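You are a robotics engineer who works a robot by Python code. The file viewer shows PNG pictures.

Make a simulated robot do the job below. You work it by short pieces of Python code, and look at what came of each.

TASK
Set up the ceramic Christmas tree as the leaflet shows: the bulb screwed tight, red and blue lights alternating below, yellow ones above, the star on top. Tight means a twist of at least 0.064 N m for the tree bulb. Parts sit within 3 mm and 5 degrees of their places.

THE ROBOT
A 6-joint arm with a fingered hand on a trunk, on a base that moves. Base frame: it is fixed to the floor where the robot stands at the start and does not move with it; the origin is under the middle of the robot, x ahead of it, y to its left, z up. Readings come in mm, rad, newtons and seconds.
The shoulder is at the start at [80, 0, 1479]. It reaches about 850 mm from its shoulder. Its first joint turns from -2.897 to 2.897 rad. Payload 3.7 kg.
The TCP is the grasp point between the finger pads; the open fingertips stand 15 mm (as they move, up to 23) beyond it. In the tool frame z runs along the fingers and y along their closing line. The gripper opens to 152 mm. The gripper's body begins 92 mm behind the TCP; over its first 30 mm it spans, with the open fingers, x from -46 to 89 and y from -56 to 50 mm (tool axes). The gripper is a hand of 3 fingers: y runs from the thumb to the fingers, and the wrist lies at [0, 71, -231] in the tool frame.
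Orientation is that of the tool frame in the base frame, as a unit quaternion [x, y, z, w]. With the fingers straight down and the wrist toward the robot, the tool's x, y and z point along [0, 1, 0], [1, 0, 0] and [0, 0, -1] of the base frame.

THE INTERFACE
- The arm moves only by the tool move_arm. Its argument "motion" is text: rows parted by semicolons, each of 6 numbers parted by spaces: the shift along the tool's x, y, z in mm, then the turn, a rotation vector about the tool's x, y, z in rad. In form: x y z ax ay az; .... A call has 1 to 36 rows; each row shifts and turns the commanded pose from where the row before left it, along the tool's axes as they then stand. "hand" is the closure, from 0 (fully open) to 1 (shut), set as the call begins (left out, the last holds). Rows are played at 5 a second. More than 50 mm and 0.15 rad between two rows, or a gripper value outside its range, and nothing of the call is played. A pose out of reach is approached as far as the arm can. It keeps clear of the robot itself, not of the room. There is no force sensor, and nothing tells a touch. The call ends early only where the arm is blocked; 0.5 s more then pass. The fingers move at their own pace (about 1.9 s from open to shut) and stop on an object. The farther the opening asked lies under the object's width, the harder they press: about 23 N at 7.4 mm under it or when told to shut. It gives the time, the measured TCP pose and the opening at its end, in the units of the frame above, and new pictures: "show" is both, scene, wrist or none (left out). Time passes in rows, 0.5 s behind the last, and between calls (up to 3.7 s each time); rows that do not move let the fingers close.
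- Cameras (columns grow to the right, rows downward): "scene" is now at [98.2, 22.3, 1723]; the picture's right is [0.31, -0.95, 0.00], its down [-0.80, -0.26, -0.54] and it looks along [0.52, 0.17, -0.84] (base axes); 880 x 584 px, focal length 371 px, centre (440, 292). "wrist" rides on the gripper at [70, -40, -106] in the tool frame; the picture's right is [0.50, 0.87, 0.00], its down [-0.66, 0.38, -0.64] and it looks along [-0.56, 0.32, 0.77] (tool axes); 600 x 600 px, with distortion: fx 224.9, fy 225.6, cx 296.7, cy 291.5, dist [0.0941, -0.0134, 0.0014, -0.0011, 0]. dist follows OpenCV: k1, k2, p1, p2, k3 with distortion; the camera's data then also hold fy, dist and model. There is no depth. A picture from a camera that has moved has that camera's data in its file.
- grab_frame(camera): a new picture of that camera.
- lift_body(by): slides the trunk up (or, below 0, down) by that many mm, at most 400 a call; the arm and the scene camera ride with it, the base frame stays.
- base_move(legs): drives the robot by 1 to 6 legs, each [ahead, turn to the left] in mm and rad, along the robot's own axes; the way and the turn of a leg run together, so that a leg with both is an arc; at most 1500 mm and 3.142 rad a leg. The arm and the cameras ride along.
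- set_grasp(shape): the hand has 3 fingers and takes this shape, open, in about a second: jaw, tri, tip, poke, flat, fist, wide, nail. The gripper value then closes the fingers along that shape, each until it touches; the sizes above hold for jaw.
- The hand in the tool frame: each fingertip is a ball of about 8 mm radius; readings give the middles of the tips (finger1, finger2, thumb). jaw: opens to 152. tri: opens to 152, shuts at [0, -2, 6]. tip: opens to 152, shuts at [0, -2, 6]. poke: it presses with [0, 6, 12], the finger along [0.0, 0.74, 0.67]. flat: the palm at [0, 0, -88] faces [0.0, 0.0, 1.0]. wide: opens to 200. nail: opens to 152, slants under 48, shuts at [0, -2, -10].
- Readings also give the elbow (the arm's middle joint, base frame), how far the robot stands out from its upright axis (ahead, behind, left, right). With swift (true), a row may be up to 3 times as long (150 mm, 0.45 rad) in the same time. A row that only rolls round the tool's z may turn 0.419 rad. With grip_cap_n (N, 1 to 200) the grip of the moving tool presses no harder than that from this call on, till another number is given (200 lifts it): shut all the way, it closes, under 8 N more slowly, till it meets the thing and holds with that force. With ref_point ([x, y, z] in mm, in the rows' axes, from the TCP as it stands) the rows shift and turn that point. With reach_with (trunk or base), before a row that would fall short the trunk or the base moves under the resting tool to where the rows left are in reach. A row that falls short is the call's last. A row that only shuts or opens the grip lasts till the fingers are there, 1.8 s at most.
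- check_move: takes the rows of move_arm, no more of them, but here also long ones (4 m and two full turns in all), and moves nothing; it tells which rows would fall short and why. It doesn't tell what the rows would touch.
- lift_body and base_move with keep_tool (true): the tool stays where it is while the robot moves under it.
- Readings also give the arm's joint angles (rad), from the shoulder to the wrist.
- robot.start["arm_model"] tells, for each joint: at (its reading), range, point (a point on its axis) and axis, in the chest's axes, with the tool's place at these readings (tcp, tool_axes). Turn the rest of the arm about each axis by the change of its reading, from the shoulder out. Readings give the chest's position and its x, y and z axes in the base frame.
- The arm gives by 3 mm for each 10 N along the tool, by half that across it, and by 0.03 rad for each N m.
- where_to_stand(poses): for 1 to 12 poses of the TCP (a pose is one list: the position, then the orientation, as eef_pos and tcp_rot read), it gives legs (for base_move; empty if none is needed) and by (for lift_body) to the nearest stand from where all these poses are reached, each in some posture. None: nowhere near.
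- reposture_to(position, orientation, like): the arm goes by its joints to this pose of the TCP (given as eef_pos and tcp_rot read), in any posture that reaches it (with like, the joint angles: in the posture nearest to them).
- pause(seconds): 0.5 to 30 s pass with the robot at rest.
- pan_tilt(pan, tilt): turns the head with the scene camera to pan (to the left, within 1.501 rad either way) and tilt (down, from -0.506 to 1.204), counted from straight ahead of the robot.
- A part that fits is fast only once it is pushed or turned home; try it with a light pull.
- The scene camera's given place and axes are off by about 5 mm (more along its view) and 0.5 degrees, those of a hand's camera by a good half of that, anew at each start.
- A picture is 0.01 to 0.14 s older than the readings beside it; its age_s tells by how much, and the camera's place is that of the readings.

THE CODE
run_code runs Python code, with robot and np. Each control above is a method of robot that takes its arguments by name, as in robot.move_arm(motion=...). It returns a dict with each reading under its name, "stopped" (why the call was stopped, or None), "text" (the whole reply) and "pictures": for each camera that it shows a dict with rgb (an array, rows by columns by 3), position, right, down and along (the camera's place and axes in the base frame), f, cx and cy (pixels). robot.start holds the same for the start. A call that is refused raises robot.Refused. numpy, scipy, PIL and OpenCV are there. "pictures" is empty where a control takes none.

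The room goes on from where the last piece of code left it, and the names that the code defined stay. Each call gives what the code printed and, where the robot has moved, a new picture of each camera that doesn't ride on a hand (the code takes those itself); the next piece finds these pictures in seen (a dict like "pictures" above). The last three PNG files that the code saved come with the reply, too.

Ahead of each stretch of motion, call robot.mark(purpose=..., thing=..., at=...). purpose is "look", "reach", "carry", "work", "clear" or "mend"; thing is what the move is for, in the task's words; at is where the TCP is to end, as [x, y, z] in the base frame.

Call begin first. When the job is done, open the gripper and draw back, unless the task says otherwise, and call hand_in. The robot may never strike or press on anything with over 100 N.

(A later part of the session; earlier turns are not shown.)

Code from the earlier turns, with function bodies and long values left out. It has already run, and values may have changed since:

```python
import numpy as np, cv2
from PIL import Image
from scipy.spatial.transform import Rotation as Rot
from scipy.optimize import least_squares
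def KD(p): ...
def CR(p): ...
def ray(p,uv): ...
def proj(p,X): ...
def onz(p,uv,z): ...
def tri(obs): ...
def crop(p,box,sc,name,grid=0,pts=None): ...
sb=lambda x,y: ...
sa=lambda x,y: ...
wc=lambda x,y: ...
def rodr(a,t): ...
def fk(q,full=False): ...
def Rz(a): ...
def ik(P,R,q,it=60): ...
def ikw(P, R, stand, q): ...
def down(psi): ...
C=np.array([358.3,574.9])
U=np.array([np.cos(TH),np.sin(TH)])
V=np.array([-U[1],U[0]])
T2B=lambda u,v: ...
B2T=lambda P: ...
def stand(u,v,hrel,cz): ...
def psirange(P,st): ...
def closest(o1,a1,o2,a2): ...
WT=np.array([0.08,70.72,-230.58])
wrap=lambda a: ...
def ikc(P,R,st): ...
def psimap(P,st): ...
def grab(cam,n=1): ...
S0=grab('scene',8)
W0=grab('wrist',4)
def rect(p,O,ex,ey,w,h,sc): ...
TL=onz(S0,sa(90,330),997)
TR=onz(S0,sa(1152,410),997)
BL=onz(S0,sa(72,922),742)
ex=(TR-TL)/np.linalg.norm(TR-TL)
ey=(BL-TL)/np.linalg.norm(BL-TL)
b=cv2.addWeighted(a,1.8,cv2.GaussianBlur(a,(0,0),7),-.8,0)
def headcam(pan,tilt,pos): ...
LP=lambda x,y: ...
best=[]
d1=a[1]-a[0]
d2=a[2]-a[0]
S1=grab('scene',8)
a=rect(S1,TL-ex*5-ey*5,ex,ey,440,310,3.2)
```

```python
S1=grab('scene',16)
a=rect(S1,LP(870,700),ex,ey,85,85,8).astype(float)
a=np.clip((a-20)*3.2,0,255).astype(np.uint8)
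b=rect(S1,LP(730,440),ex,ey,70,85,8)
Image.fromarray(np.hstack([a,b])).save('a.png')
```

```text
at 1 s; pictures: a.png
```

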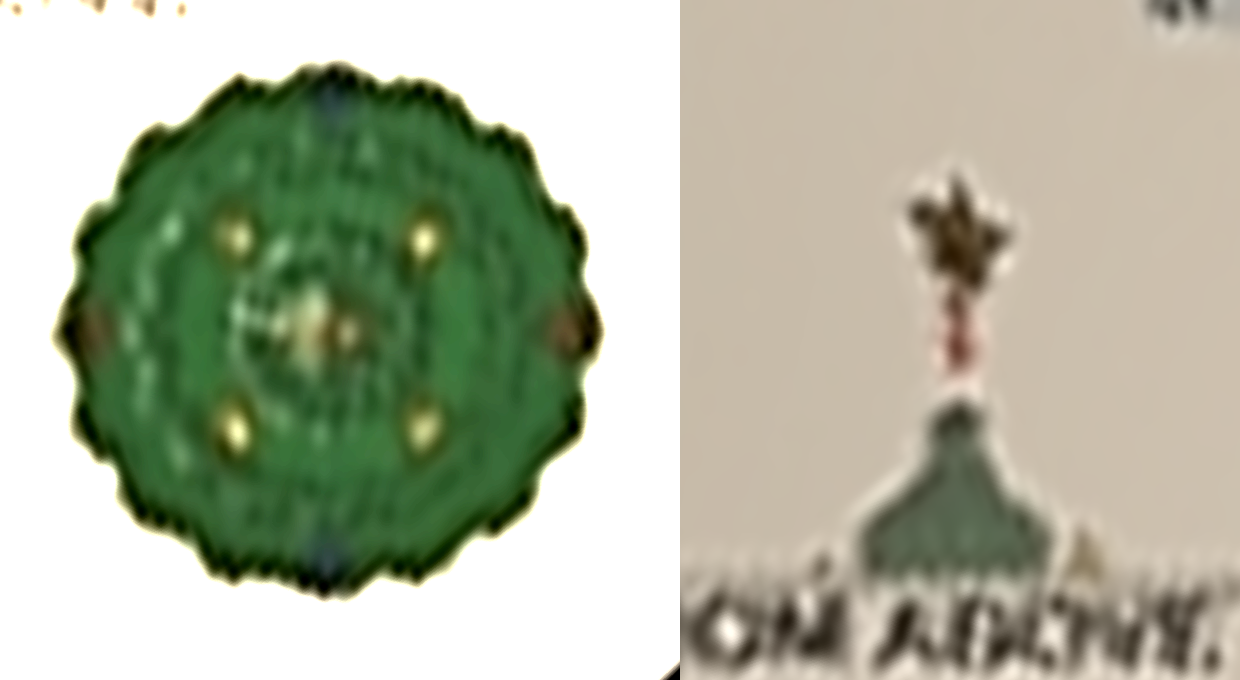

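```python
tgt=T2B(-25,-465);b=np.arctan2(tgt[1],tgt[0]);ch=np.linalg.norm(tgt);L=ch*b/np.sin(b)
print(tgt,b,L)
hand=np.r_[tgt+(Rz(2*b)@[294,385,0])[:2],960];print(hand,B2T(hand))
robot.mark(purpose='reach',thing='tree bulb',at=hand.tolist())
r=robot.base_move(legs=[[float(L),float(2*b)]]);print(r['text'])
S2=grab('scene',6);W2=grab('wrist',4)
Image.fromarray(W2['rgb']).resize((1200,1200),Image.BICUBIC).save('c.png')
```

```text
[428.62 114.57] 0.26119076945218556 448.74967414095505
[491.31 594.91 960.  ] [134.3   -7.52]
time: 4.2
eef_pos: [489.6, 588.5, 961.6]
tcp_rot: [0.506, 0.862, 0.001, 0.0]
finger_gap: 151.9
shape: jaw
fingertips: [[72.2, 42.3, 7.0], [-72.6, 41.9, 6.0], [0.8, -84.3, 5.8]]
joint angles: [-0.935, 0.578, 0.0, 1.047, 0.607, -2.005, 1.089]
elbow: [520.2, 360.7, 1209.9]
trunk travel left (down, up): [-840.0, 0.0]
robot x, y, heading: [420.7, 109.0, 0.508]
stands out: [423.0, 268.0, 481.0, 304.0]
chest position: [421.0, 107.4, 1479.8]
chest axes: [[0.8736, 0.4867, 0.0016], [-0.4867, 0.8736, 0.0002], [-0.0013, -0.0009, 1.0]]
head pan, tilt: [0.799, 0.752]
at 4 s; pictures: scene, c.png
```

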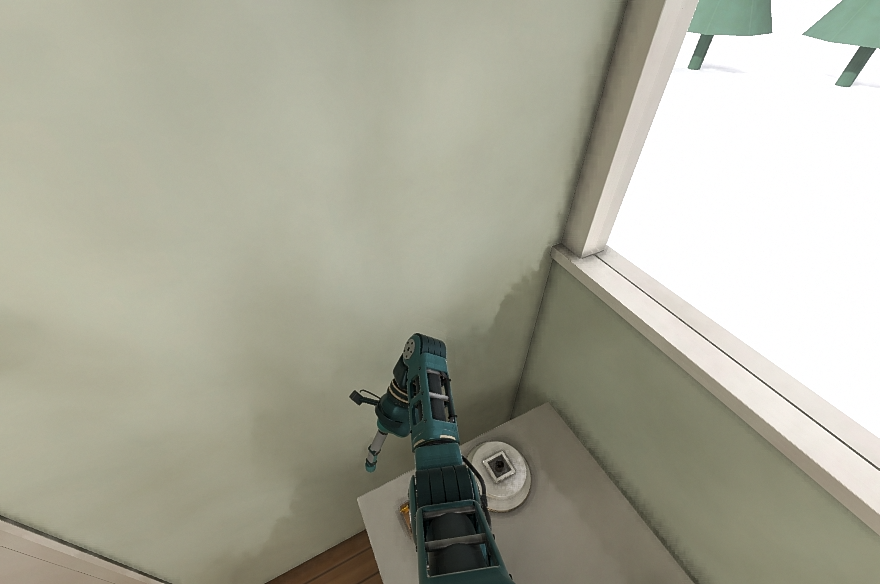

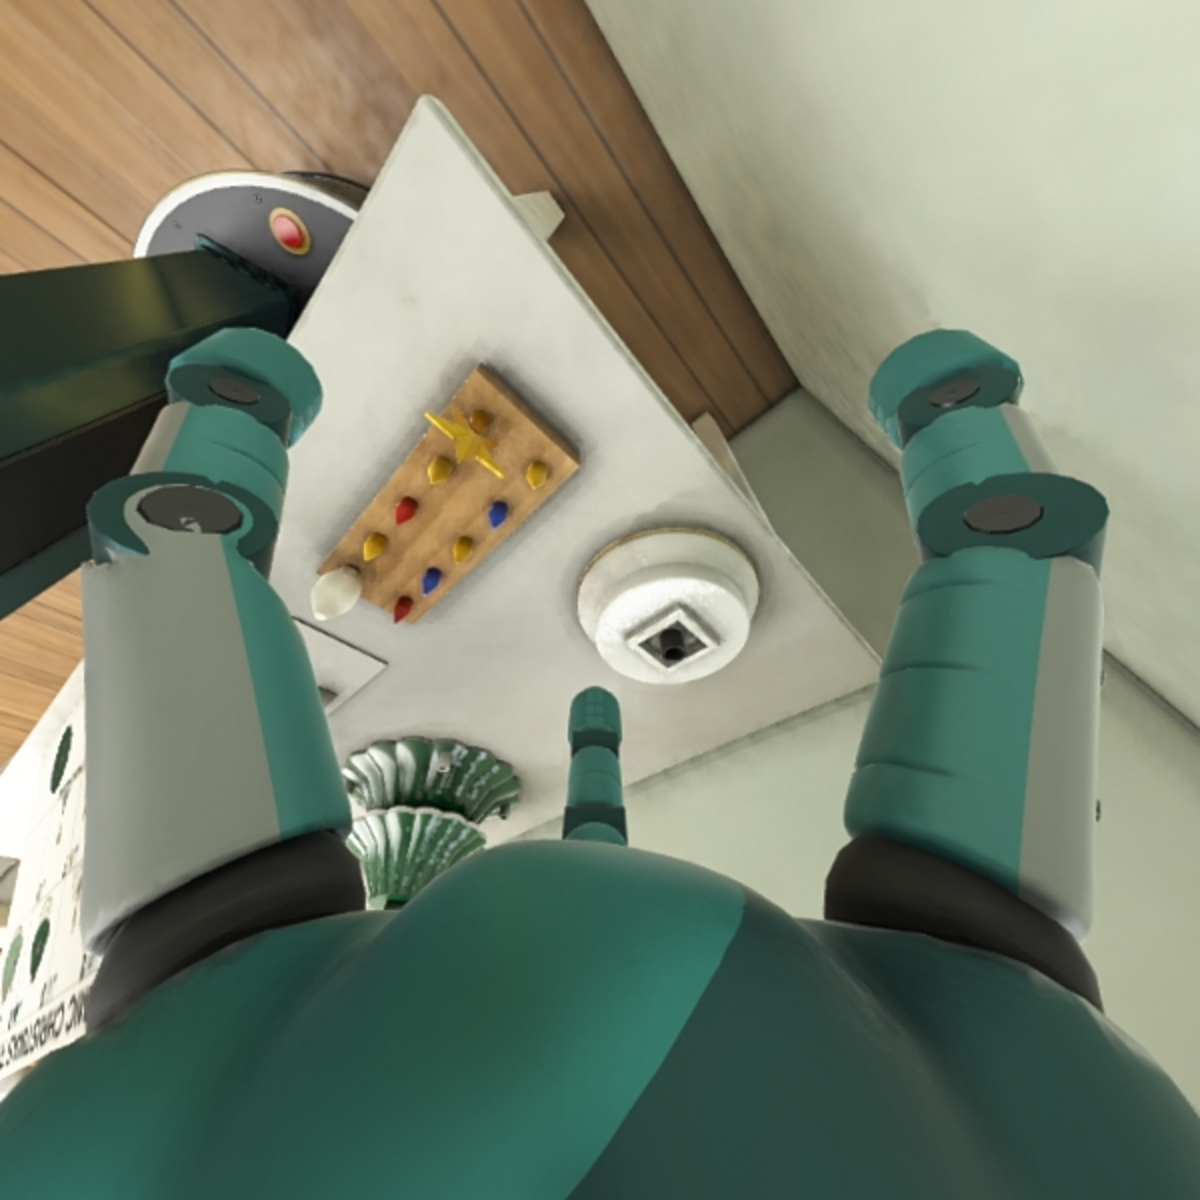

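```python
W0['tcp']=(np.array(robot.start['eef_pos']),np.array(robot.start['tcp_rot']))
W2['tcp']=(np.array(r['eef_pos']),np.array(r['tcp_rot']))
ST=r
crop(W2,(145,170,305,325),8,'a.png',grid=10)
crop(W2,(275,250,395,355),10,'b.png',grid=10)
crop(W0,(365,125,565,325),6,'c.png',grid=10)
```

```text
at 4 s; pictures: a.png, b.png, c.png
```

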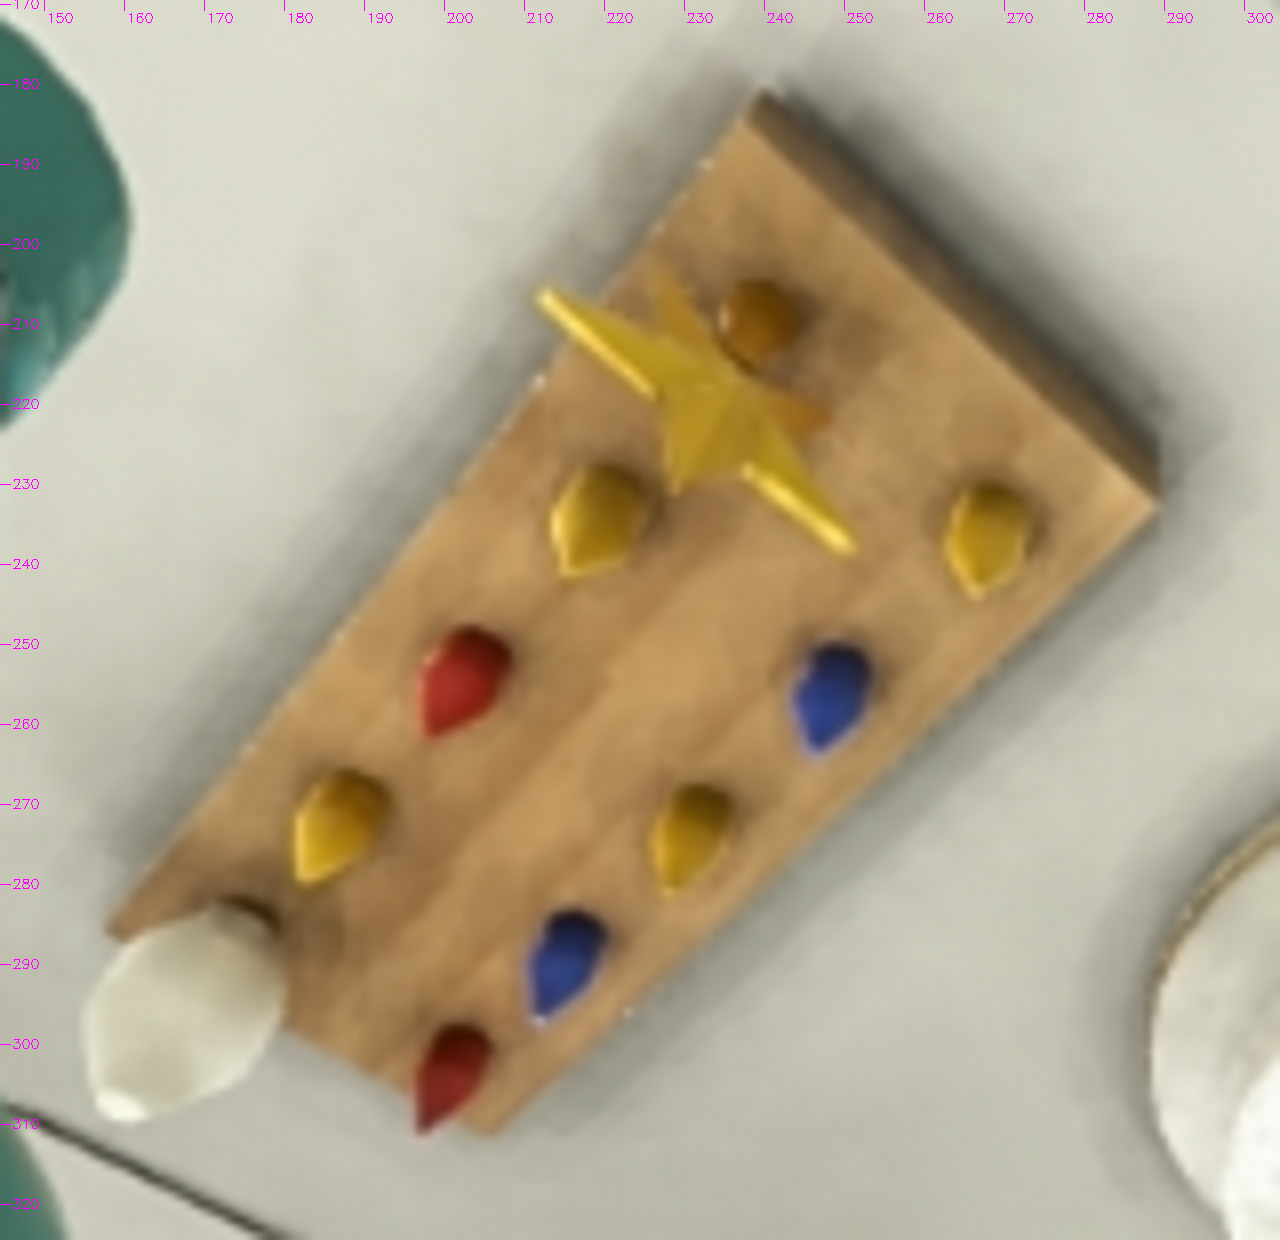

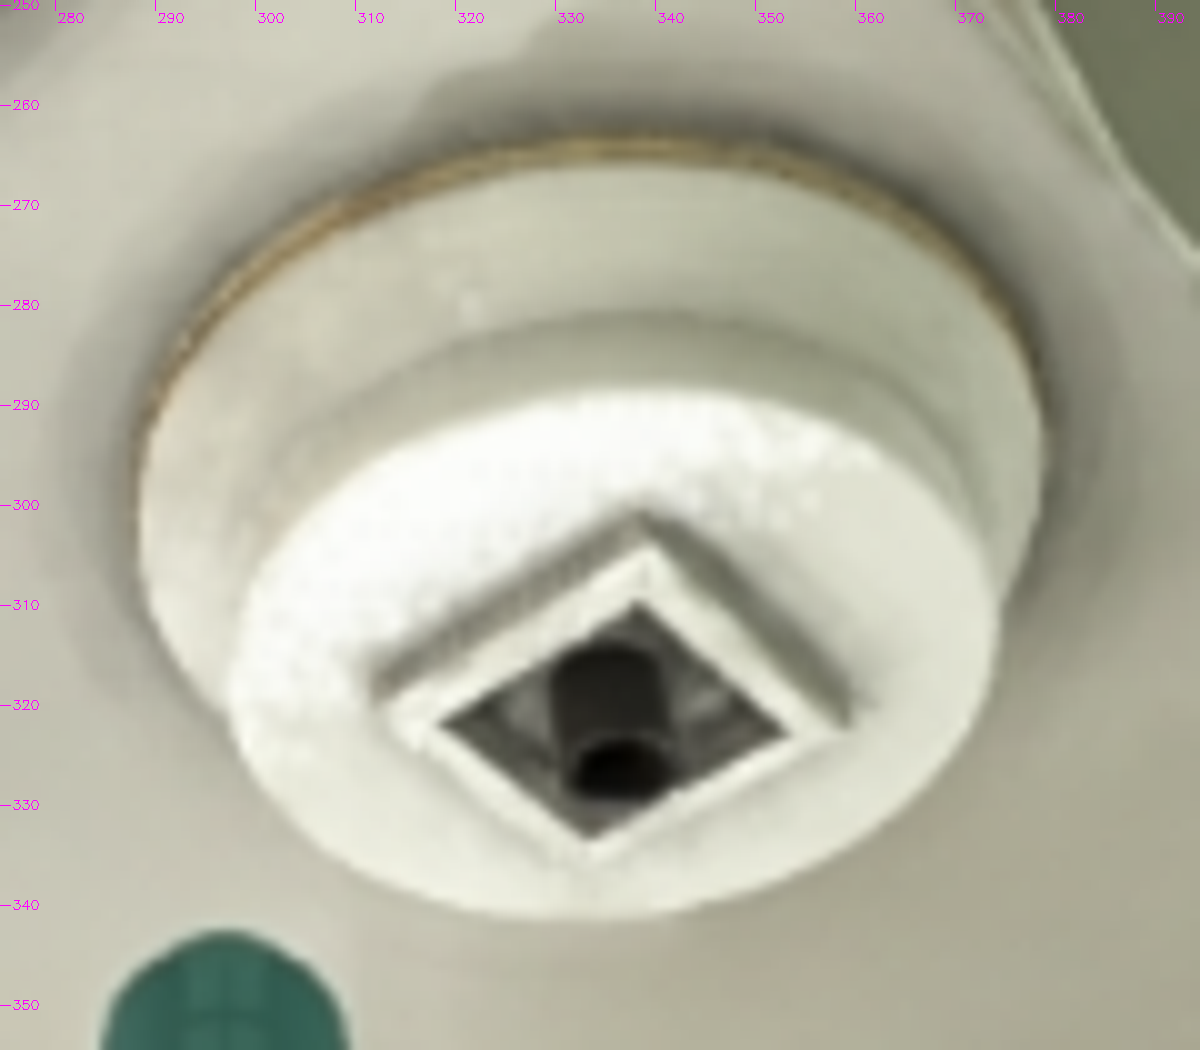

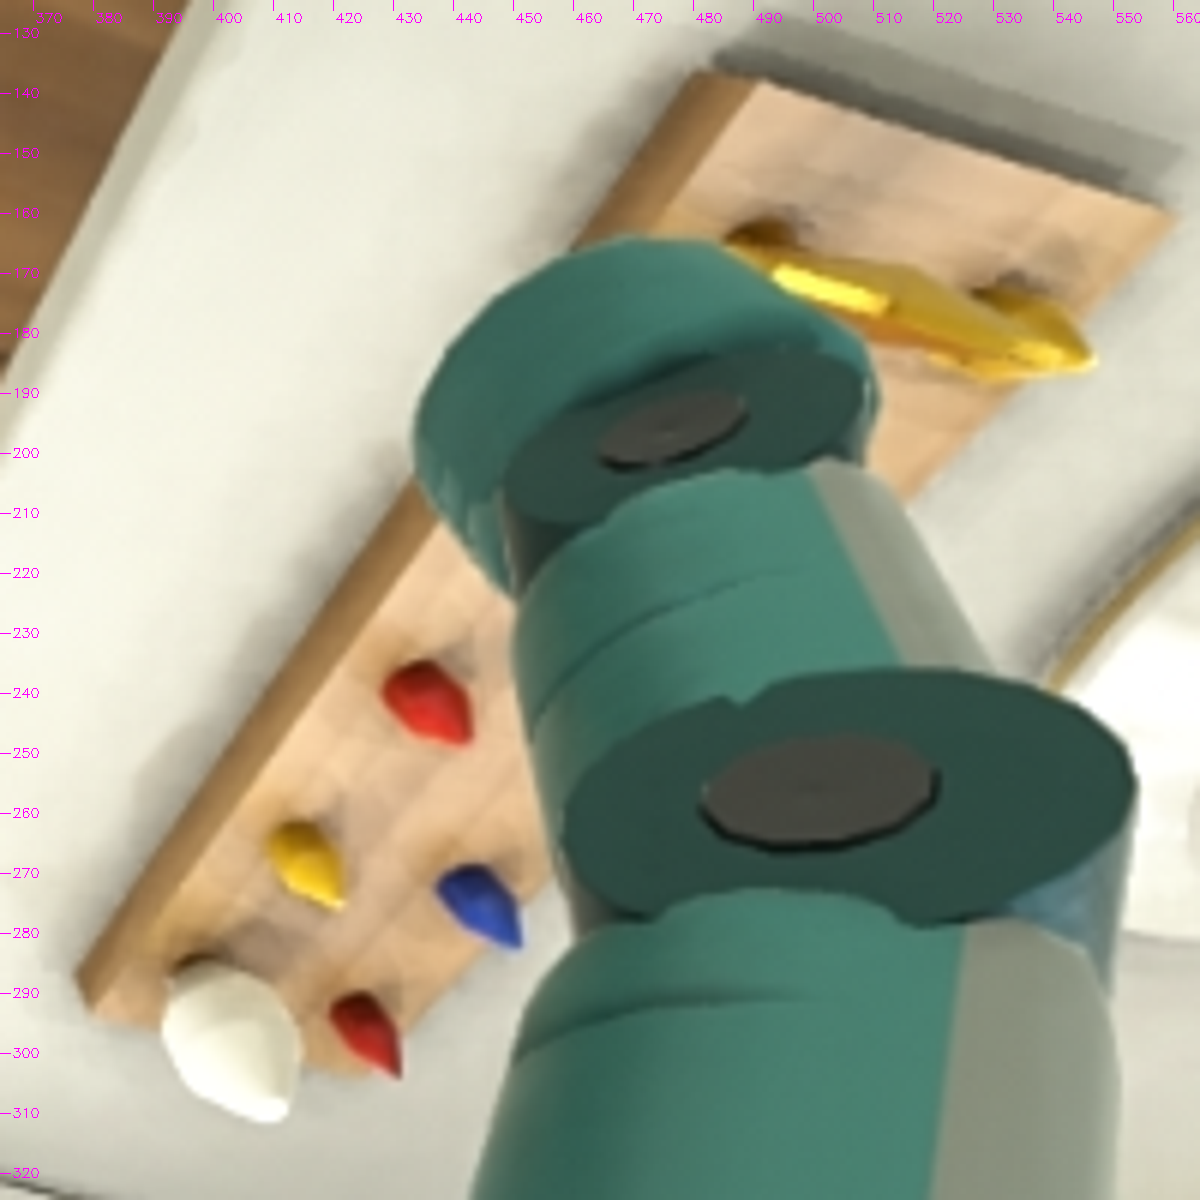

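```python
np.set_printoptions(precision=3,suppress=True,linewidth=160)
for W in(W0,W2):
    Rt=Rot.from_quat(W['tcp'][1]).as_matrix()
    print(Rt.T@(W['position']-W['tcp'][0]),(Rt.T@CR(W)).T.ravel())
cp=lambda box,sc:(lambda x,y:(box[0]+x/sc-.5,box[1]+y/sc-.5))
FR={'W0':W0,'W2':W2,'S0':S0,'S1':S1,'S2':S2}
OBS={}
def add(fr,f,**kw):
    for k,v in kw.items(): OBS.setdefault(k,{})[fr]=f(*v)
add('W2',cp((145,170),8),tNL=(745,122),tNLb=(762,88),tFL=(1160,508),tNR=(104,931),tFR=(492,1138),
    N2=(307,881),N3=(431,735),N4=(568,573),F1=(422,1130),F2=(541,1019),F3=(668,893),F4=(818,750),F5=(977,594),bulbtop=(120,1103),
    sL=(540,292),sR=(855,550),sT=(677,493))
add('W2',cp((275,250),10),qNL=(640,600),qNR=(437,723),qFL=(793,735),qFR=(590,842),sock=(620,770))
add('W0',cp((365,125),6),tNL=(762,80),tNLb=(698,69),tFL=(1181,215),tNR=(96,1017),N2=(340,905),N3=(468,741),F1=(399,1077),F2=(519,947),bulbtop=(272,1108))
crop(S2,(465,435,535,505),14,'a.png',grid=10)
crop(S1,(455,322,500,362),20,'b.png',grid=10)
for k,o in OBS.items():
    if len(o)>1: 
        X,e=tri([(FR[f],uv) for f,uv in o.items()]);print(k,X,B2T(X),e)
```

```text
[  69.548  -39.248 -107.354] [ 0.5    0.866  0.001 -0.664  0.384 -0.642 -0.556  0.32   0.767]
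[  69.472  -39.545 -105.698] [ 0.501  0.865  0.001 -0.662  0.384 -0.644 -0.558  0.322  0.765]
tNL [455.551 523.646 762.065] [ 84.761 -70.003] [0.6, 0.6]
tNLb [455.083 523.296 744.593] [ 84.231 -70.25 ] [0.7, 0.7]
tFL [542.197 545.58  761.699] [174.058 -66.192] [0.6, 0.6]
tNR [512.19  302.816 762.183] [  95.193 -297.741] [1.2, 1.2]
N2 [514.885 372.817 788.731] [ 112.101 -229.76 ] [1.1, 1.1]
N3 [502.839 417.29  788.603] [ 109.374 -183.765] [0.7, 0.7]
F1 [573.525 340.856 789.084] [ 162.995 -273.004] [1.6, 1.6]
F2 [562.631 384.97  788.766] [ 161.322 -227.595] [1.0, 1.0]
bulbtop [524.613 329.192 816.846] [ 112.732 -274.452] [1.0, 1.0]
at 4 s; pictures: a.png, b.png
```

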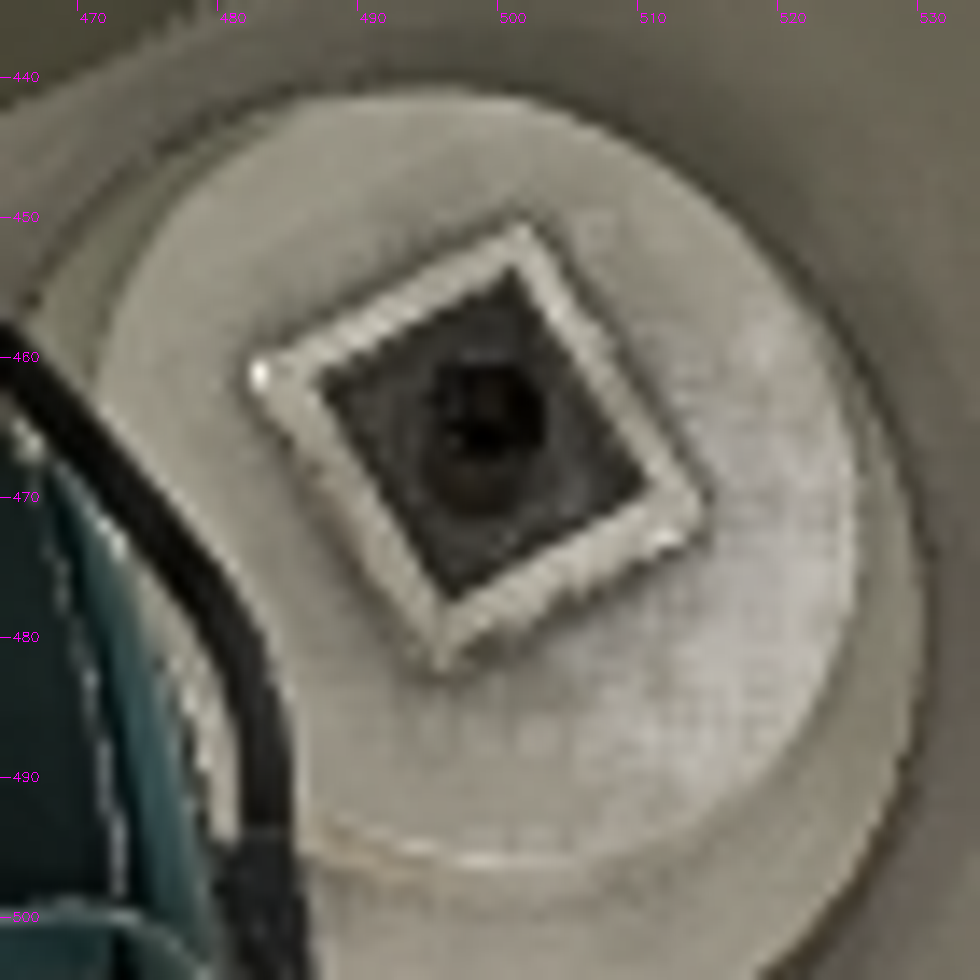

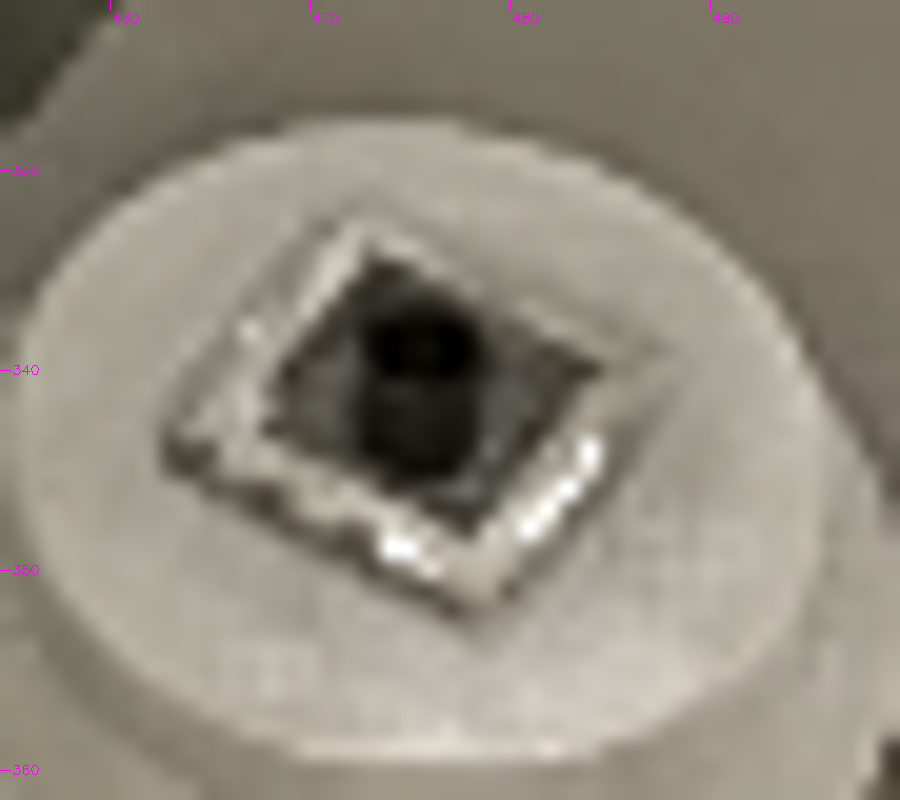

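```python
add('S2',cp((465,435),14),qNL=(318,380),qFL=(513,265),qFR=(652,485),qNR=(449,606),sock=(487,410))
add('S1',cp((455,322),20),qNL=(250,425),qFL=(375,248),qFR=(610,365),qNR=(470,540),sock=(423,342))
add('S1',cp((410,300),8),tFR=(757,912),tNR=(657,1107),bulbtop=(621,955))
CAL={'W':np.zeros(6),'S':np.zeros(6)}
def cal(p,c=None):
    k='W' if 'dist' in p else 'S'
    c=CAL[k] if c is None else c
    R=CR(p);q=dict(p);q['position']=np.array(p['position'])+R@c[:3];R2=R@Rot.from_rotvec(c[3:]).as_matrix()
    q['right'],q['down'],q['along']=R2.T;return q
PTS={}
def ba(names=None,extra=None,verbose=True):
    names=[k for k in (names or OBS) if len(OBS[k])>1]
    X0=np.array([tri([(cal(FR[f]),uv) for f,uv in OBS[k].items()])[0] for k in names])
    byf={}
    for i,k in enumerate(names):
        for f,uv in OBS[k].items(): byf.setdefault(f,[]).append((i,uv))
    def res(x,det=False):
        X=x[12:].reshape(-1,3);out=[x[:3]/2.5,x[3:6]/.005,x[6:9]/5,x[9:12]/.009];d={}
        for f,l in byf.items():
            c=cal(FR[f],x[:6] if f[0]=='W' else x[6:12])
            e=np.atleast_2d(proj(c,X[[i for i,_ in l]]))-np.array([uv for _,uv in l]);out.append(e.ravel()/.4);d[f]={names[i]:np.round(ee,1).tolist() for (i,_),ee in zip(l,e)}
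        if extra: out.append(extra(x[:6],dict(zip(names,X))))
        return d if det else np.concatenate(out)
    s=least_squares(res,np.r_[CAL['W'],CAL['S'],X0.ravel()],x_scale=np.r_[[1]*3,[.003]*3,[1]*3,[.003]*3,[1]*X0.size],loss='soft_l1',f_scale=2)
    CAL['W']=s.x[:6];CAL['S']=s.x[6:12];sd=np.sqrt(np.diag(np.linalg.inv(s.jac.T@s.jac)))
    for k,X in zip(names,s.x[12:].reshape(-1,3)): PTS[k]=X
    print('W',CAL['W'][:3],CAL['W'][3:]*1e3,'sd',sd[:3],sd[3:6]*1e3);print('S',CAL['S'][:3],CAL['S'][3:]*1e3)
    d=res(s.x,True)
    print({f:round(float(np.sqrt(np.mean(np.square(list(v.values()))))),2) for f,v in d.items()})
    print('big',[(f,k,e) for f,v in d.items() for k,e in v.items() if max(map(abs,e))>1.2])
    if verbose:
        for i,k in enumerate(names): print(k,PTS[k].round(1),sd[12+3*i:15+3*i].round(1))
ba()
for k in('N4','F3','F4','F5'): print(k,onz(cal(W2),OBS[k]['W2'],PTS['N3'][2]))
```

```text
W [-1.011  1.106  0.36 ] [-1.923 -5.783 -1.811] sd [1.784 2.181 2.415] [4.545 3.53  2.598]
S [ 1.235 -0.927  3.735] [-3.324 -2.224 -3.486]
{'W2': 0.13, 'W0': 0.1, 'S1': 0.36, 'S2': 0.12}
big []
tNL [455.1 520.1 760.9] [2.6 2.1 3.1]
tNLb [454.6 519.7 743.3] [2.6 2.1 3.2]
tFL [542.4 542.  759.8] [3.  2.2 3.2]
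tNR [512.  298.1 762.1] [3.3 3.  3.2]
tFR [597.8 319.8 760.7] [3.6 3.2 3.4]
N2 [514.3 368.9 788.6] [3.1 2.7 3. ]
N3 [502.3 413.5 788.2] [2.9 2.5 3. ]
F1 [573.1 336.7 789. ] [3.5 3.  3.1]
F2 [562.3 380.9 788.4] [3.3 2.8 3. ]
bulbtop [523.6 325.8 817.5] [3.2 2.8 2.9]
qNL [685.4 550.3 798.2] [3.6 2.6 3.4]
qNR [693.2 508.1 800.1] [3.6 2.7 3.3]
qFL [726.3 560.1 800.6] [3.8 2.7 3.4]
qFR [735.4 517.4 800.3] [3.8 2.8 3.4]
sock [709.4 534.1 810.3] [3.7 2.7 3.3]
N4 [490.997 457.176 788.217]
F3 [550.789 424.906 788.217]
F4 [539.679 470.745 788.217]
F5 [528.746 514.367 788.217]
at 4 s; pictures: none, as the robot has not moved
```

```python
from scipy.spatial.transform import Slerp
MOUNT=[]
def regW(W,r):
    W['tcp']=(np.array(r['eef_pos']),np.array(r['tcp_rot']));Rt=Rot.from_quat(W['tcp'][1]).as_matrix()
    MOUNT.append((Rt.T@(W['position']-W['tcp'][0]),Rt.T@CR(W)))
regW(W0,robot.start);regW(W2,ST)
def mount():
    return np.mean([m[0] for m in MOUNT],0),Rot.from_matrix([m[1] for m in MOUNT]).mean().as_matrix()
def tcp(W):
    t,R=mount();Rt=CR(W)@R.T;return W['position']-Rt@t,Rt
def psi_of(R): return np.degrees(np.arctan2(-R[1,1],-R[0,1]))%360
def dn(psi): return down(np.radians(psi))
def curstand(r=None,dz=0):
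    r=r or ST;c=r['chest position'];a=r['chest axes'][0];return (c[0],c[1],np.arctan2(a[1],a[0]),c[2]+dz)
def path(P0,R0_,wps,step=40,rot=.14):
    out=[];P,R=np.array(P0,float),R0_
    for w in wps:
        P1,R1=np.array(w[0],float),w[1];s=w[2] if len(w)>2 else step
        rv=Rot.from_matrix(R.T@R1).as_rotvec();n=max(1,int(np.ceil(max(np.linalg.norm(P1-P)/s,np.linalg.norm(rv)/rot)-1e-6)))
        for i in range(1,n+1): out.append((P+(P1-P)*i/n,R@Rot.from_rotvec(rv*i/n).as_matrix()))
        P,R=P1,R1
    return out
def rows(P,R,ps):
    o=[]
    for P1,R1 in ps:
        o.append(np.r_[R.T@(P1-P),Rot.from_matrix(R.T@R1).as_rotvec()]);P,R=P1,R1
    return o
fmt=lambda rs:'; '.join(' '.join('%.3f'%v for v in r_[:3])+' '+' '.join('%.5f'%v for v in r_[3:]) for r_ in rs)
LN=np.cross(ex,ey)
def dleaf(X):
    d=X-TL;a=np.clip(d@ex,0,425);b=np.clip(d@ey,0,297);return np.linalg.norm(d-a[:,None]*ex-b[:,None]*ey,axis=1)
def droom(X):
    u=(X[:,:2]-C)@U;v=(X[:,:2]-C)@V
    sill=np.hypot(np.maximum(575-u,0),np.maximum(1150-X[:,2],0))
    return np.minimum(np.minimum(142-v,625-u),sill)
def seg(a,b,n=8): return np.linspace(a,b,n)
def body(P,R,el,st,gap=60):
    sh=np.r_[np.array(st[:2])+80*np.array([np.cos(st[2]),np.sin(st[2])]),st[3]];W=P+R@WT
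    T=lambda *p:P+R@np.array(p,float);f=gap/2+8
    L=[(seg(sh,el),65),(seg(el,W),48),(seg(W,T(0,15,-160)),48),(seg(T(0,0,-140),T(0,0,-120),2),50),(seg(T(75,-43,-112),T(40,-23,-130),3),24)]
    for a in(-90,30,150):
        c,s=np.cos(np.radians(a)),np.sin(np.radians(a));L.append((seg(T(c*f,s*f,6),T(c*max(f,45),s*max(f,45),-50),4),13))
    return L
def check(ps,st=None,gap=60,q=None,show=False):
    st=st or curstand();q=np.array(ST['joint angles'] if q is None else q);mm=9;ml=mr=1e9;mj=0
    for P,R in ps:
        o=ikc(P,R,st)
        if not o: print('unreach',P);return False
        o.sort(key=lambda t:np.abs(t[0]-q).max());q1,mg,el=o[0];mj=max(mj,np.abs(q1-q).max());q=q1;mm=min(mm,mg)
        B=body(P,R,el,st,gap);l=min(dleaf(X).min()-r_ for X,r_ in B);ml=min(ml,l);mr=min(mr,min(droom(X).min()-r_ for X,r_ in B))
        if show: print(P.round(),round(psi_of(R)),q.round(2),round(mg,2),el.round(),round(l))
    print('n',len(ps),'margin %.2f leaflet %.0f room %.0f maxstep %.2f'%(mm,ml,mr,mj),'q end',q.round(2));return q
CUR=tcp(W2);print(CUR[0],psi_of(CUR[1]))
BULB=PTS['bulbtop'].copy();SOCK=PTS['sock'].copy()
ps=path(*CUR,[([BULB[0],BULB[1],961],dn(299))]);q=check(ps,gap=152,show=True)
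for dz in(-80,-95,-110):
    st=curstand(dz=dz);print(dz)
    q2=check(path([BULB[0],BULB[1],961+dz],dn(299),[([BULB[0],BULB[1],800],dn(299)),([BULB[0],BULB[1],890],dn(299)),([SOCK[0],SOCK[1],890],dn(400))]),st,q=q)
    print(psimap([SOCK[0],SOCK[1],845],st))
print(robot.check_move(motion=fmt(rows(*CUR,ps)))['text'])
```

```text
[489.616 588.342 960.873] 209.21954812234418
[492. 566. 961.] 217 [-0.94  0.53  0.    1.14  0.57 -2.11  0.99] -0.1 [ 516.  347. 1202.] 190
[495. 545. 961.] 224 [-0.94  0.47  0.    1.23  0.52 -2.21  0.89] -0.2 [ 514.  332. 1192.] 175
[498. 523. 961.] 232 [-0.95  0.42  0.    1.32  0.47 -2.3   0.77] -0.29 [ 511.  316. 1182.] 162
[501. 501. 961.] 239 [-0.95  0.36  0.    1.41  0.4  -2.38  0.63] -0.38 [ 508.  300. 1173.] 150
[504. 479. 961.] 247 [-0.96  0.31  0.    1.5   0.31 -2.45  0.48] -0.45 [ 505.  282. 1165.] 140
[507. 457. 961.] 254 [-0.97  0.25  0.    1.58  0.2  -2.51  0.31] -0.5 [ 502.  264. 1158.] 131
[509. 435. 961.] 262 [-0.98  0.19  0.    1.67  0.08 -2.55  0.12] -0.55 [ 499.  245. 1151.] 125
[512. 413. 961.] 269 [-1.    0.13  0.    1.75 -0.06 -2.57 -0.09] -0.57 [ 496.  224. 1146.] 114
[515. 391. 961.] 277 [-1.01  0.06  0.    1.83 -0.2  -2.58 -0.3 ] -0.57 [ 494.  203. 1141.] 89
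[518. 370. 961.] 284 [-1.03 -0.    0.    1.91 -0.33 -2.56 -0.49] -0.55 [ 492.  180. 1138.] 66
[521. 348. 961.] 292 [-1.05 -0.08  0.    1.99 -0.44 -2.53 -0.67] -0.52 [ 491.  155. 1137.] 43
[524. 326. 961.] 299 [-1.07 -0.15  0.    2.06 -0.52 -2.48 -0.82] -0.47 [ 491.  129. 1137.] 22
n 12 margin -0.57 leaflet 22 room 81 maxstep 0.21 q end [-1.07 -0.15  0.    2.06 -0.52 -2.48 -0.82]
-80
n 19 margin -0.50 leaflet 42 room 192 maxstep 0.20 q end [-0.61  0.25  0.    1.61 -0.29 -1.23 -2.71]
11111x1111111111111111...11111111111
-95
n 18 margin -0.55 leaflet 32 room 192 maxstep 0.20 q end [-0.61  0.26  0.    1.66 -0.28 -1.28 -2.73]
11111x1111111111111xxxxxxxxx11111111
-110
n 18 margin -0.60 leaflet 23 room 192 maxstep 0.20 q end [-0.61  0.27  0.    1.7  -0.28 -1.33 -2.74]
11111x11111111111xxxxxxxxxxxx1111111
would fall short: row 1, 2, 3, 4, 5, 6, 7, 8, 9, 10, 11, 12 (row 1: joint 5 at its end (1 is at the shoulder); short by 21.0 mm and 0.122 rad; the last pose is in reach with the trunk moved by -600.0 mm; with reach_with the robot looks for a place from which the rows are in reach)
fingertips at the last pose, as now bent (base frame): [[440.0, 328.0, 955.0], [568.0, 398.0, 954.0], [565.0, 253.0, 955.0]]
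at 4 s; pictures: scene
```

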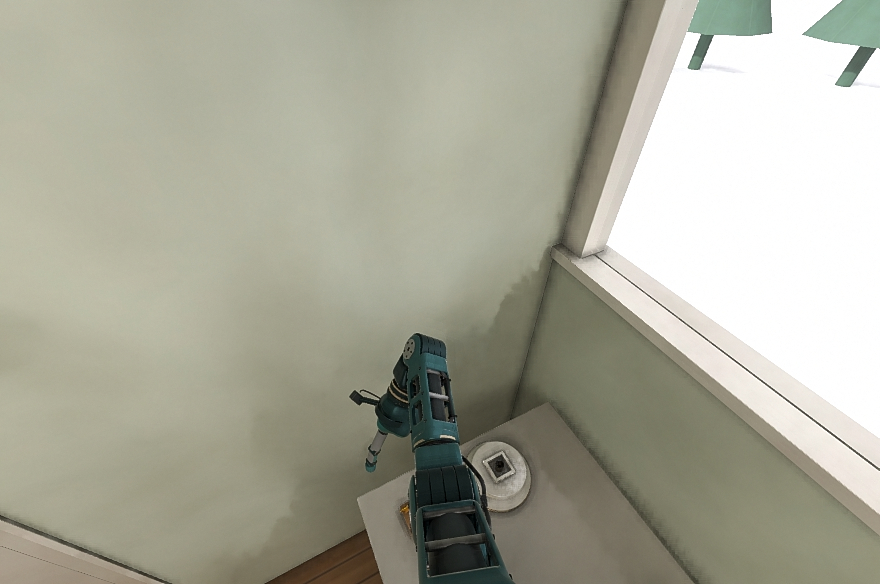

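```python
def prange(P,st,lo=60,hi=260,m=.04):
    ok=[p for p in range(lo,hi,2) if (lambda o:o and o[0][1]>m and o[0][0][6]>0)(ikc(P,dn(p),st))]
    return (ok[0],ok[-1],len(ok)*2) if ok else None
for dz in(0,-40,-55,-70,-85,-100):
    st=curstand(dz=dz);print(dz,prange([SOCK[0],SOCK[1],845],st),prange([SOCK[0],SOCK[1],835],st),prange([SOCK[0],SOCK[1],880],st),prange([BULB[0],BULB[1],800],st),prange([BULB[0],BULB[1],860],st))
ps=path(*CUR,[([BULB[0],BULB[1],925],dn(165))]);q=check(ps,gap=152,show=True)
```

```text
0 (68, 150, 84) (66, 144, 80) (68, 176, 110) (84, 238, 156) (84, 194, 112)
-40 (68, 180, 114) (68, 172, 106) (68, 214, 148) (84, 202, 120) (86, 178, 94)
-55 (68, 192, 126) (68, 184, 118) (70, 196, 128) (84, 196, 114) (86, 174, 90)
-70 (68, 208, 142) (68, 198, 132) (70, 180, 112) (86, 190, 106) (86, 170, 86)
-85 (70, 240, 172) (68, 214, 148) (70, 172, 104) (86, 184, 100) (86, 166, 82)
-100 (70, 184, 116) (70, 196, 128) (70, 166, 98) (86, 178, 94) (86, 162, 78)
[494. 551. 956.] 203 [-0.91  0.43  0.    1.29  0.65 -2.03  1.22] -0.03 [ 518.  318. 1184.] 161
[499. 513. 951.] 197 [-0.87  0.29  0.    1.48  0.69 -2.03  1.32] -0.03 [ 516.  275. 1163.] 130
[504. 476. 945.] 190 [-0.83  0.16  0.    1.65  0.71 -2.02  1.4 ] -0.01 [ 512.  233. 1149.] 115
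[509. 438. 940.] 184 [-0.77  0.04  0.    1.78  0.72 -1.99  1.46] 0.02 [ 504.  192. 1140.] 115
[514. 401. 935.] 178 [-0.71 -0.08  0.    1.9   0.72 -1.96  1.49] 0.05 [ 493.  152. 1137.] 96
[519. 363. 930.] 171 [-0.62 -0.2   0.    1.99  0.72 -1.92  1.49] 0.08 [ 476.  115. 1138.] 56
[524. 326. 925.] 165 [-0.5  -0.32  0.    2.06  0.71 -1.9   1.45] 0.11 [ 452.   84. 1145.] 19
n 7 margin -0.03 leaflet 19 room 101 maxstep 0.24 q end [-0.5  -0.32  0.    2.06  0.71 -1.9   1.45]
at 4 s; pictures: none, as the robot has not moved
```

```python
NW=[2]
def look(r=None,n=3,save='w.png',sc=2):
    global ST,CUR,W
    if r is not None: ST=r
    W=grab('wrist',n);regW(W,ST);NW[0]+=1;nm='W%d'%NW[0];FR[nm]=W;W['tips']=np.array(ST['fingertips']);W['gap']=ST['finger_gap'];W['name']=nm
    CUR=tcp(W);tl=np.degrees(np.arccos(np.clip(-CUR[1][2,2],-1,1)))
    print(nm,'tcp',CUR[0].round(1),'read',ST['eef_pos'],'psi %.1f tilt %.2f'%(psi_of(CUR[1]),tl),'gap',ST['finger_gap'],'tips',ST['fingertips'],'t',ST['time'],'stopped',ST['stopped'])
    if save: Image.fromarray(W['rgb']).resize((600*sc,600*sc),Image.BICUBIC).save(save)
    return W
def go(wps,hand=None,step=40,rot=.14,gap=60,pre=0,post=0,force=False,**kw):
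    ps=path(*CUR,wps,step,rot);check(ps,gap=gap)
    rs=[np.zeros(6)]*pre+rows(*CUR,ps)+[np.zeros(6)]*post
    if not force:
        t=robot.check_move(motion=fmt(rs[:36]))['text']
        if 'would fall short' in t: print(t);raise RuntimeError('short')
    if hand is not None: kw['hand']=float(hand)
    for i in range(0,len(rs),36):
        r=robot.move_arm(motion=fmt(rs[i:i+36]),**kw)
        if r['stopped']: print(r['text']);break
    return r
cl=lambda gap:1-gap/152
robot.mark(purpose='reach',thing='tree bulb',at=[float(BULB[0]),float(BULB[1]),860])
r=robot.lift_body(by=-70);look(r,save='a.png')
r=go([([497,530,884],dn(192)),([BULB[0],BULB[1],860],dn(165))],hand=cl(54));look(r,save='b.png');print(r['text'])
```

```text
W3 tcp [490.2 589.8 890.3] read [490.5, 591.2, 890.3] psi 209.2 tilt 0.04 gap 151.9 tips [[72.2, 42.3, 7.0], [-72.6, 41.9, 6.0], [0.8, -84.3, 5.8]] t 5.6 stopped None
n 9 margin 0.00 leaflet 57 room 86 maxstep 0.15 q end [-0.5  -0.32  0.    2.09  0.71 -1.91  1.47]
W4 tcp [523.1 326.3 859.6] read [522.7, 325.9, 859.8] psi 165.0 tilt 0.04 gap 54.7 tips [[28.3, 16.6, 5.9], [-29.0, 17.3, 6.0], [0.1, -35.7, 5.9]] t 8.0 stopped None
time: 8.0
eef_pos: [522.7, 325.9, 859.8]
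tcp_rot: [0.793, 0.61, -0.001, -0.001]
finger_gap: 54.7
shape: jaw
fingertips: [[28.3, 16.6, 5.9], [-29.0, 17.3, 6.0], [0.1, -35.7, 5.9]]
joint angles: [-0.506, -0.328, 0.0, 2.089, 0.71, -1.906, 1.466]
elbow: [451.3, 85.1, 1076.6]
joints allow a turn about the tool's z of: [0.175, -0.175]
trunk travel left (down, up): [-770.0, 70.0]
robot x, y, heading: [420.7, 109.0, 0.508]
stands out: [304.0, 268.0, 304.0, 304.0]
chest position: [422.4, 109.4, 1410.1]
chest axes: [[0.8735, 0.4867, -0.0003], [-0.4867, 0.8735, -0.0003], [0.0001, 0.0004, 1.0]]
head pan, tilt: [0.799, 0.752]
at 8 s; pictures: scene, a.png, b.png
```

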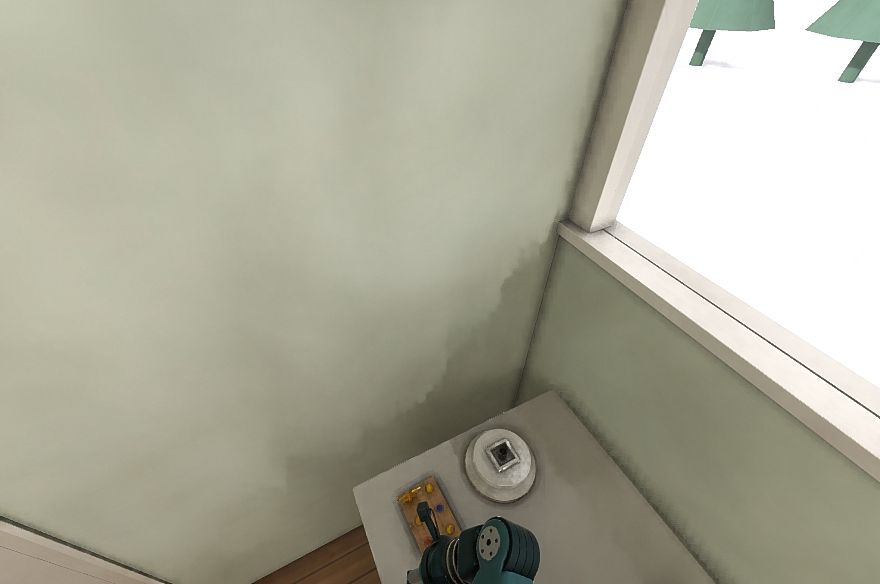

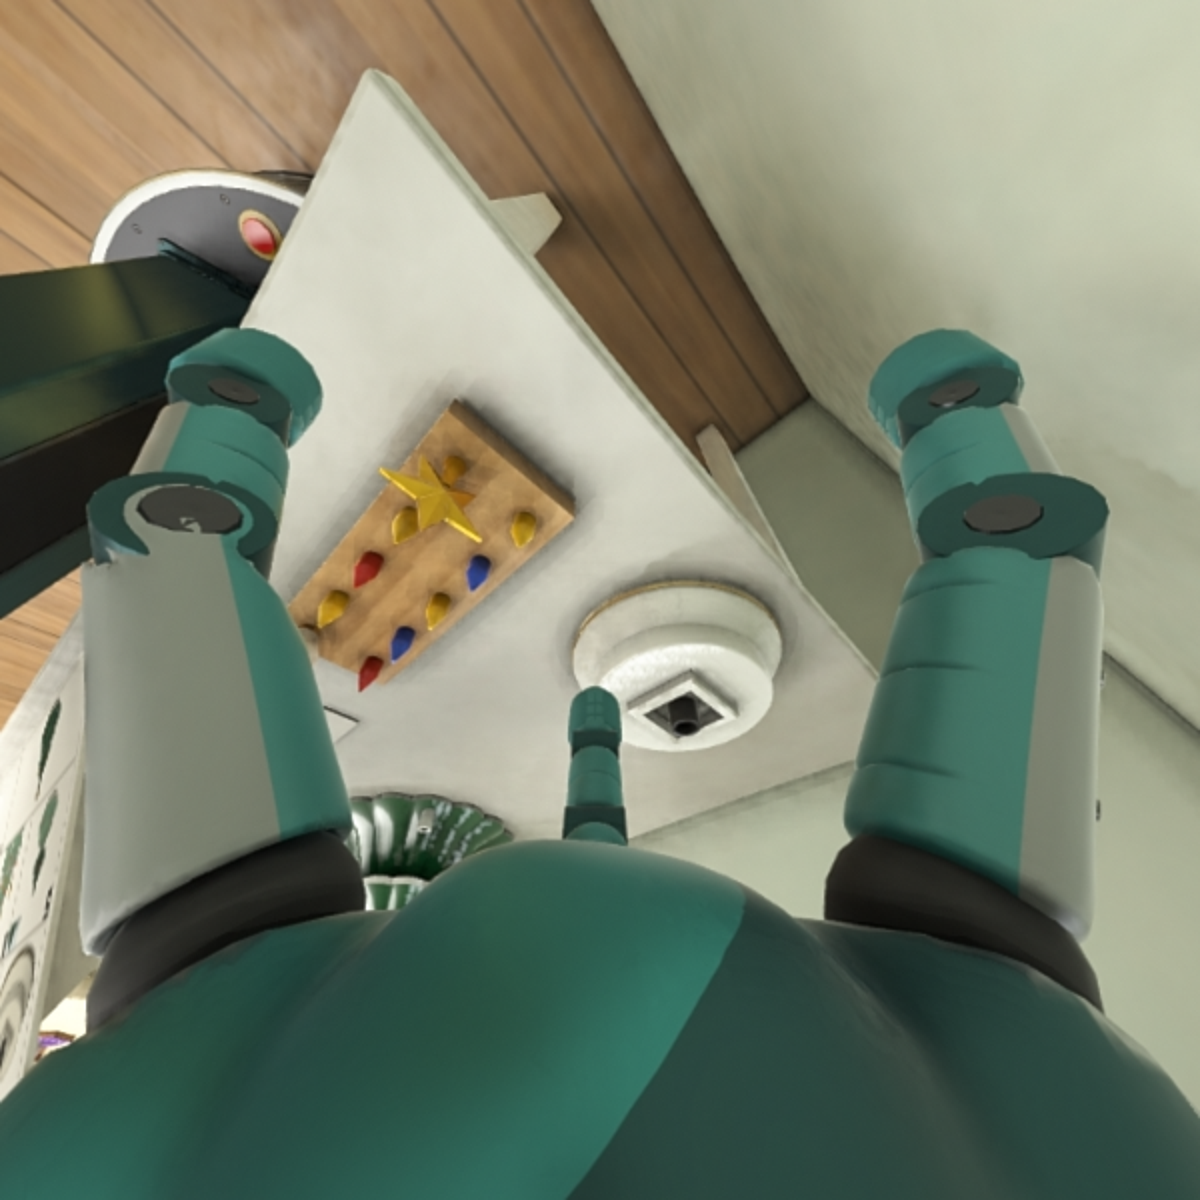

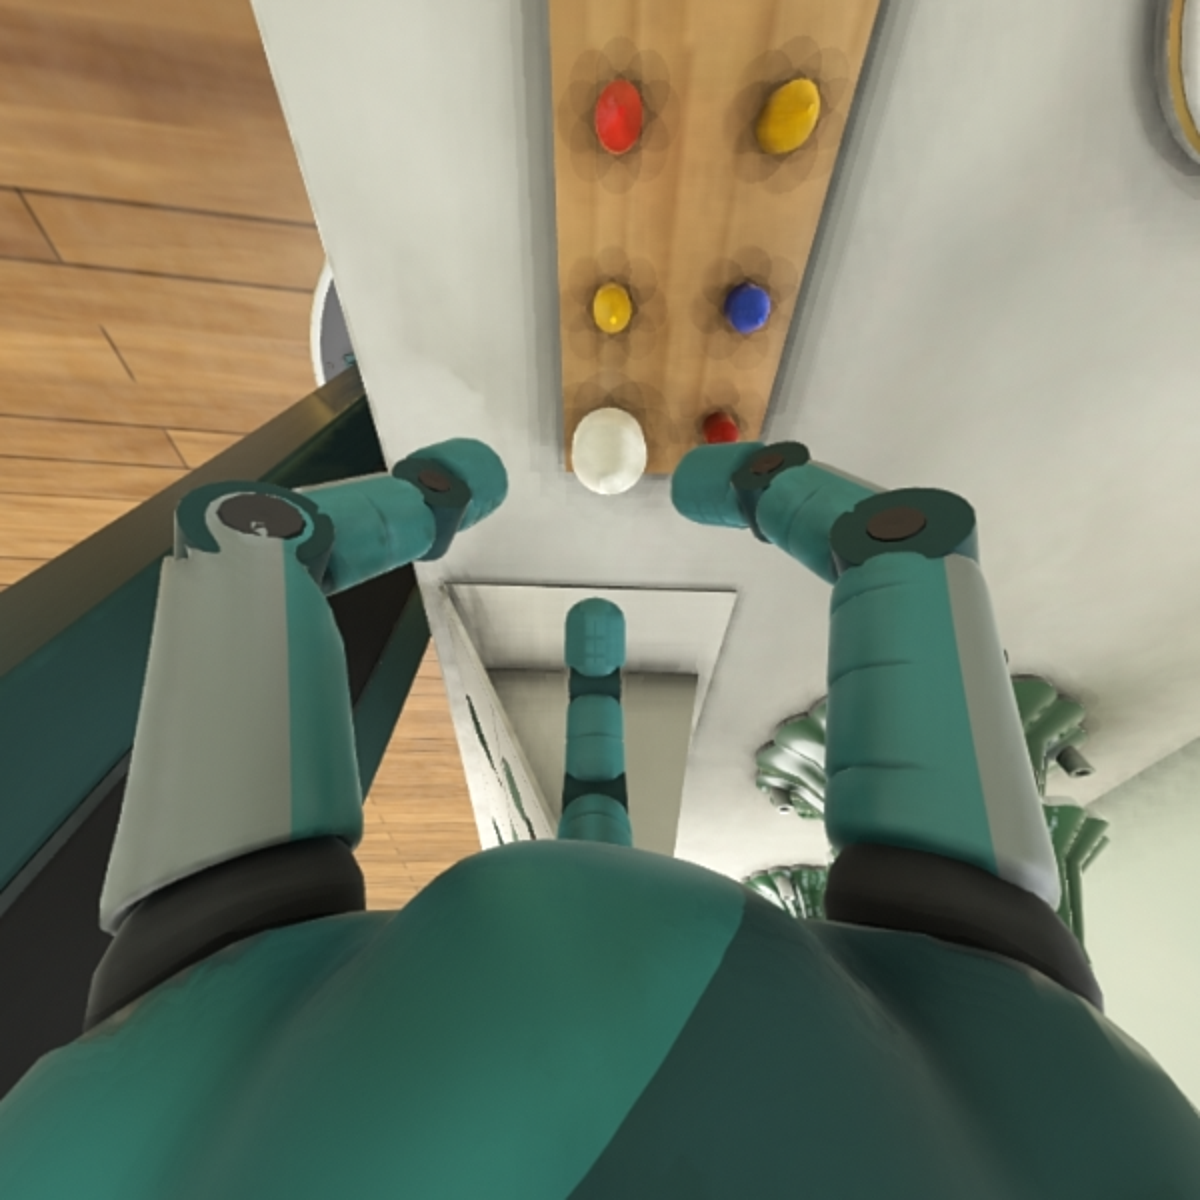

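```python
W3,W4=FR['W3'],FR['W4']
crop(W3,(140,190,300,355),7,'a.png',grid=10)
crop(W3,(280,280,400,385),9,'b.png',grid=10)
crop(W4,(270,25,430,255),6,'c.png',grid=10)
print(proj(cal(W4),PTS['bulbtop']),proj(W4,PTS['bulbtop']))
```

```text
[299.701 243.001] [296.925 245.086]
at 8 s; pictures: a.png, b.png, c.png
```

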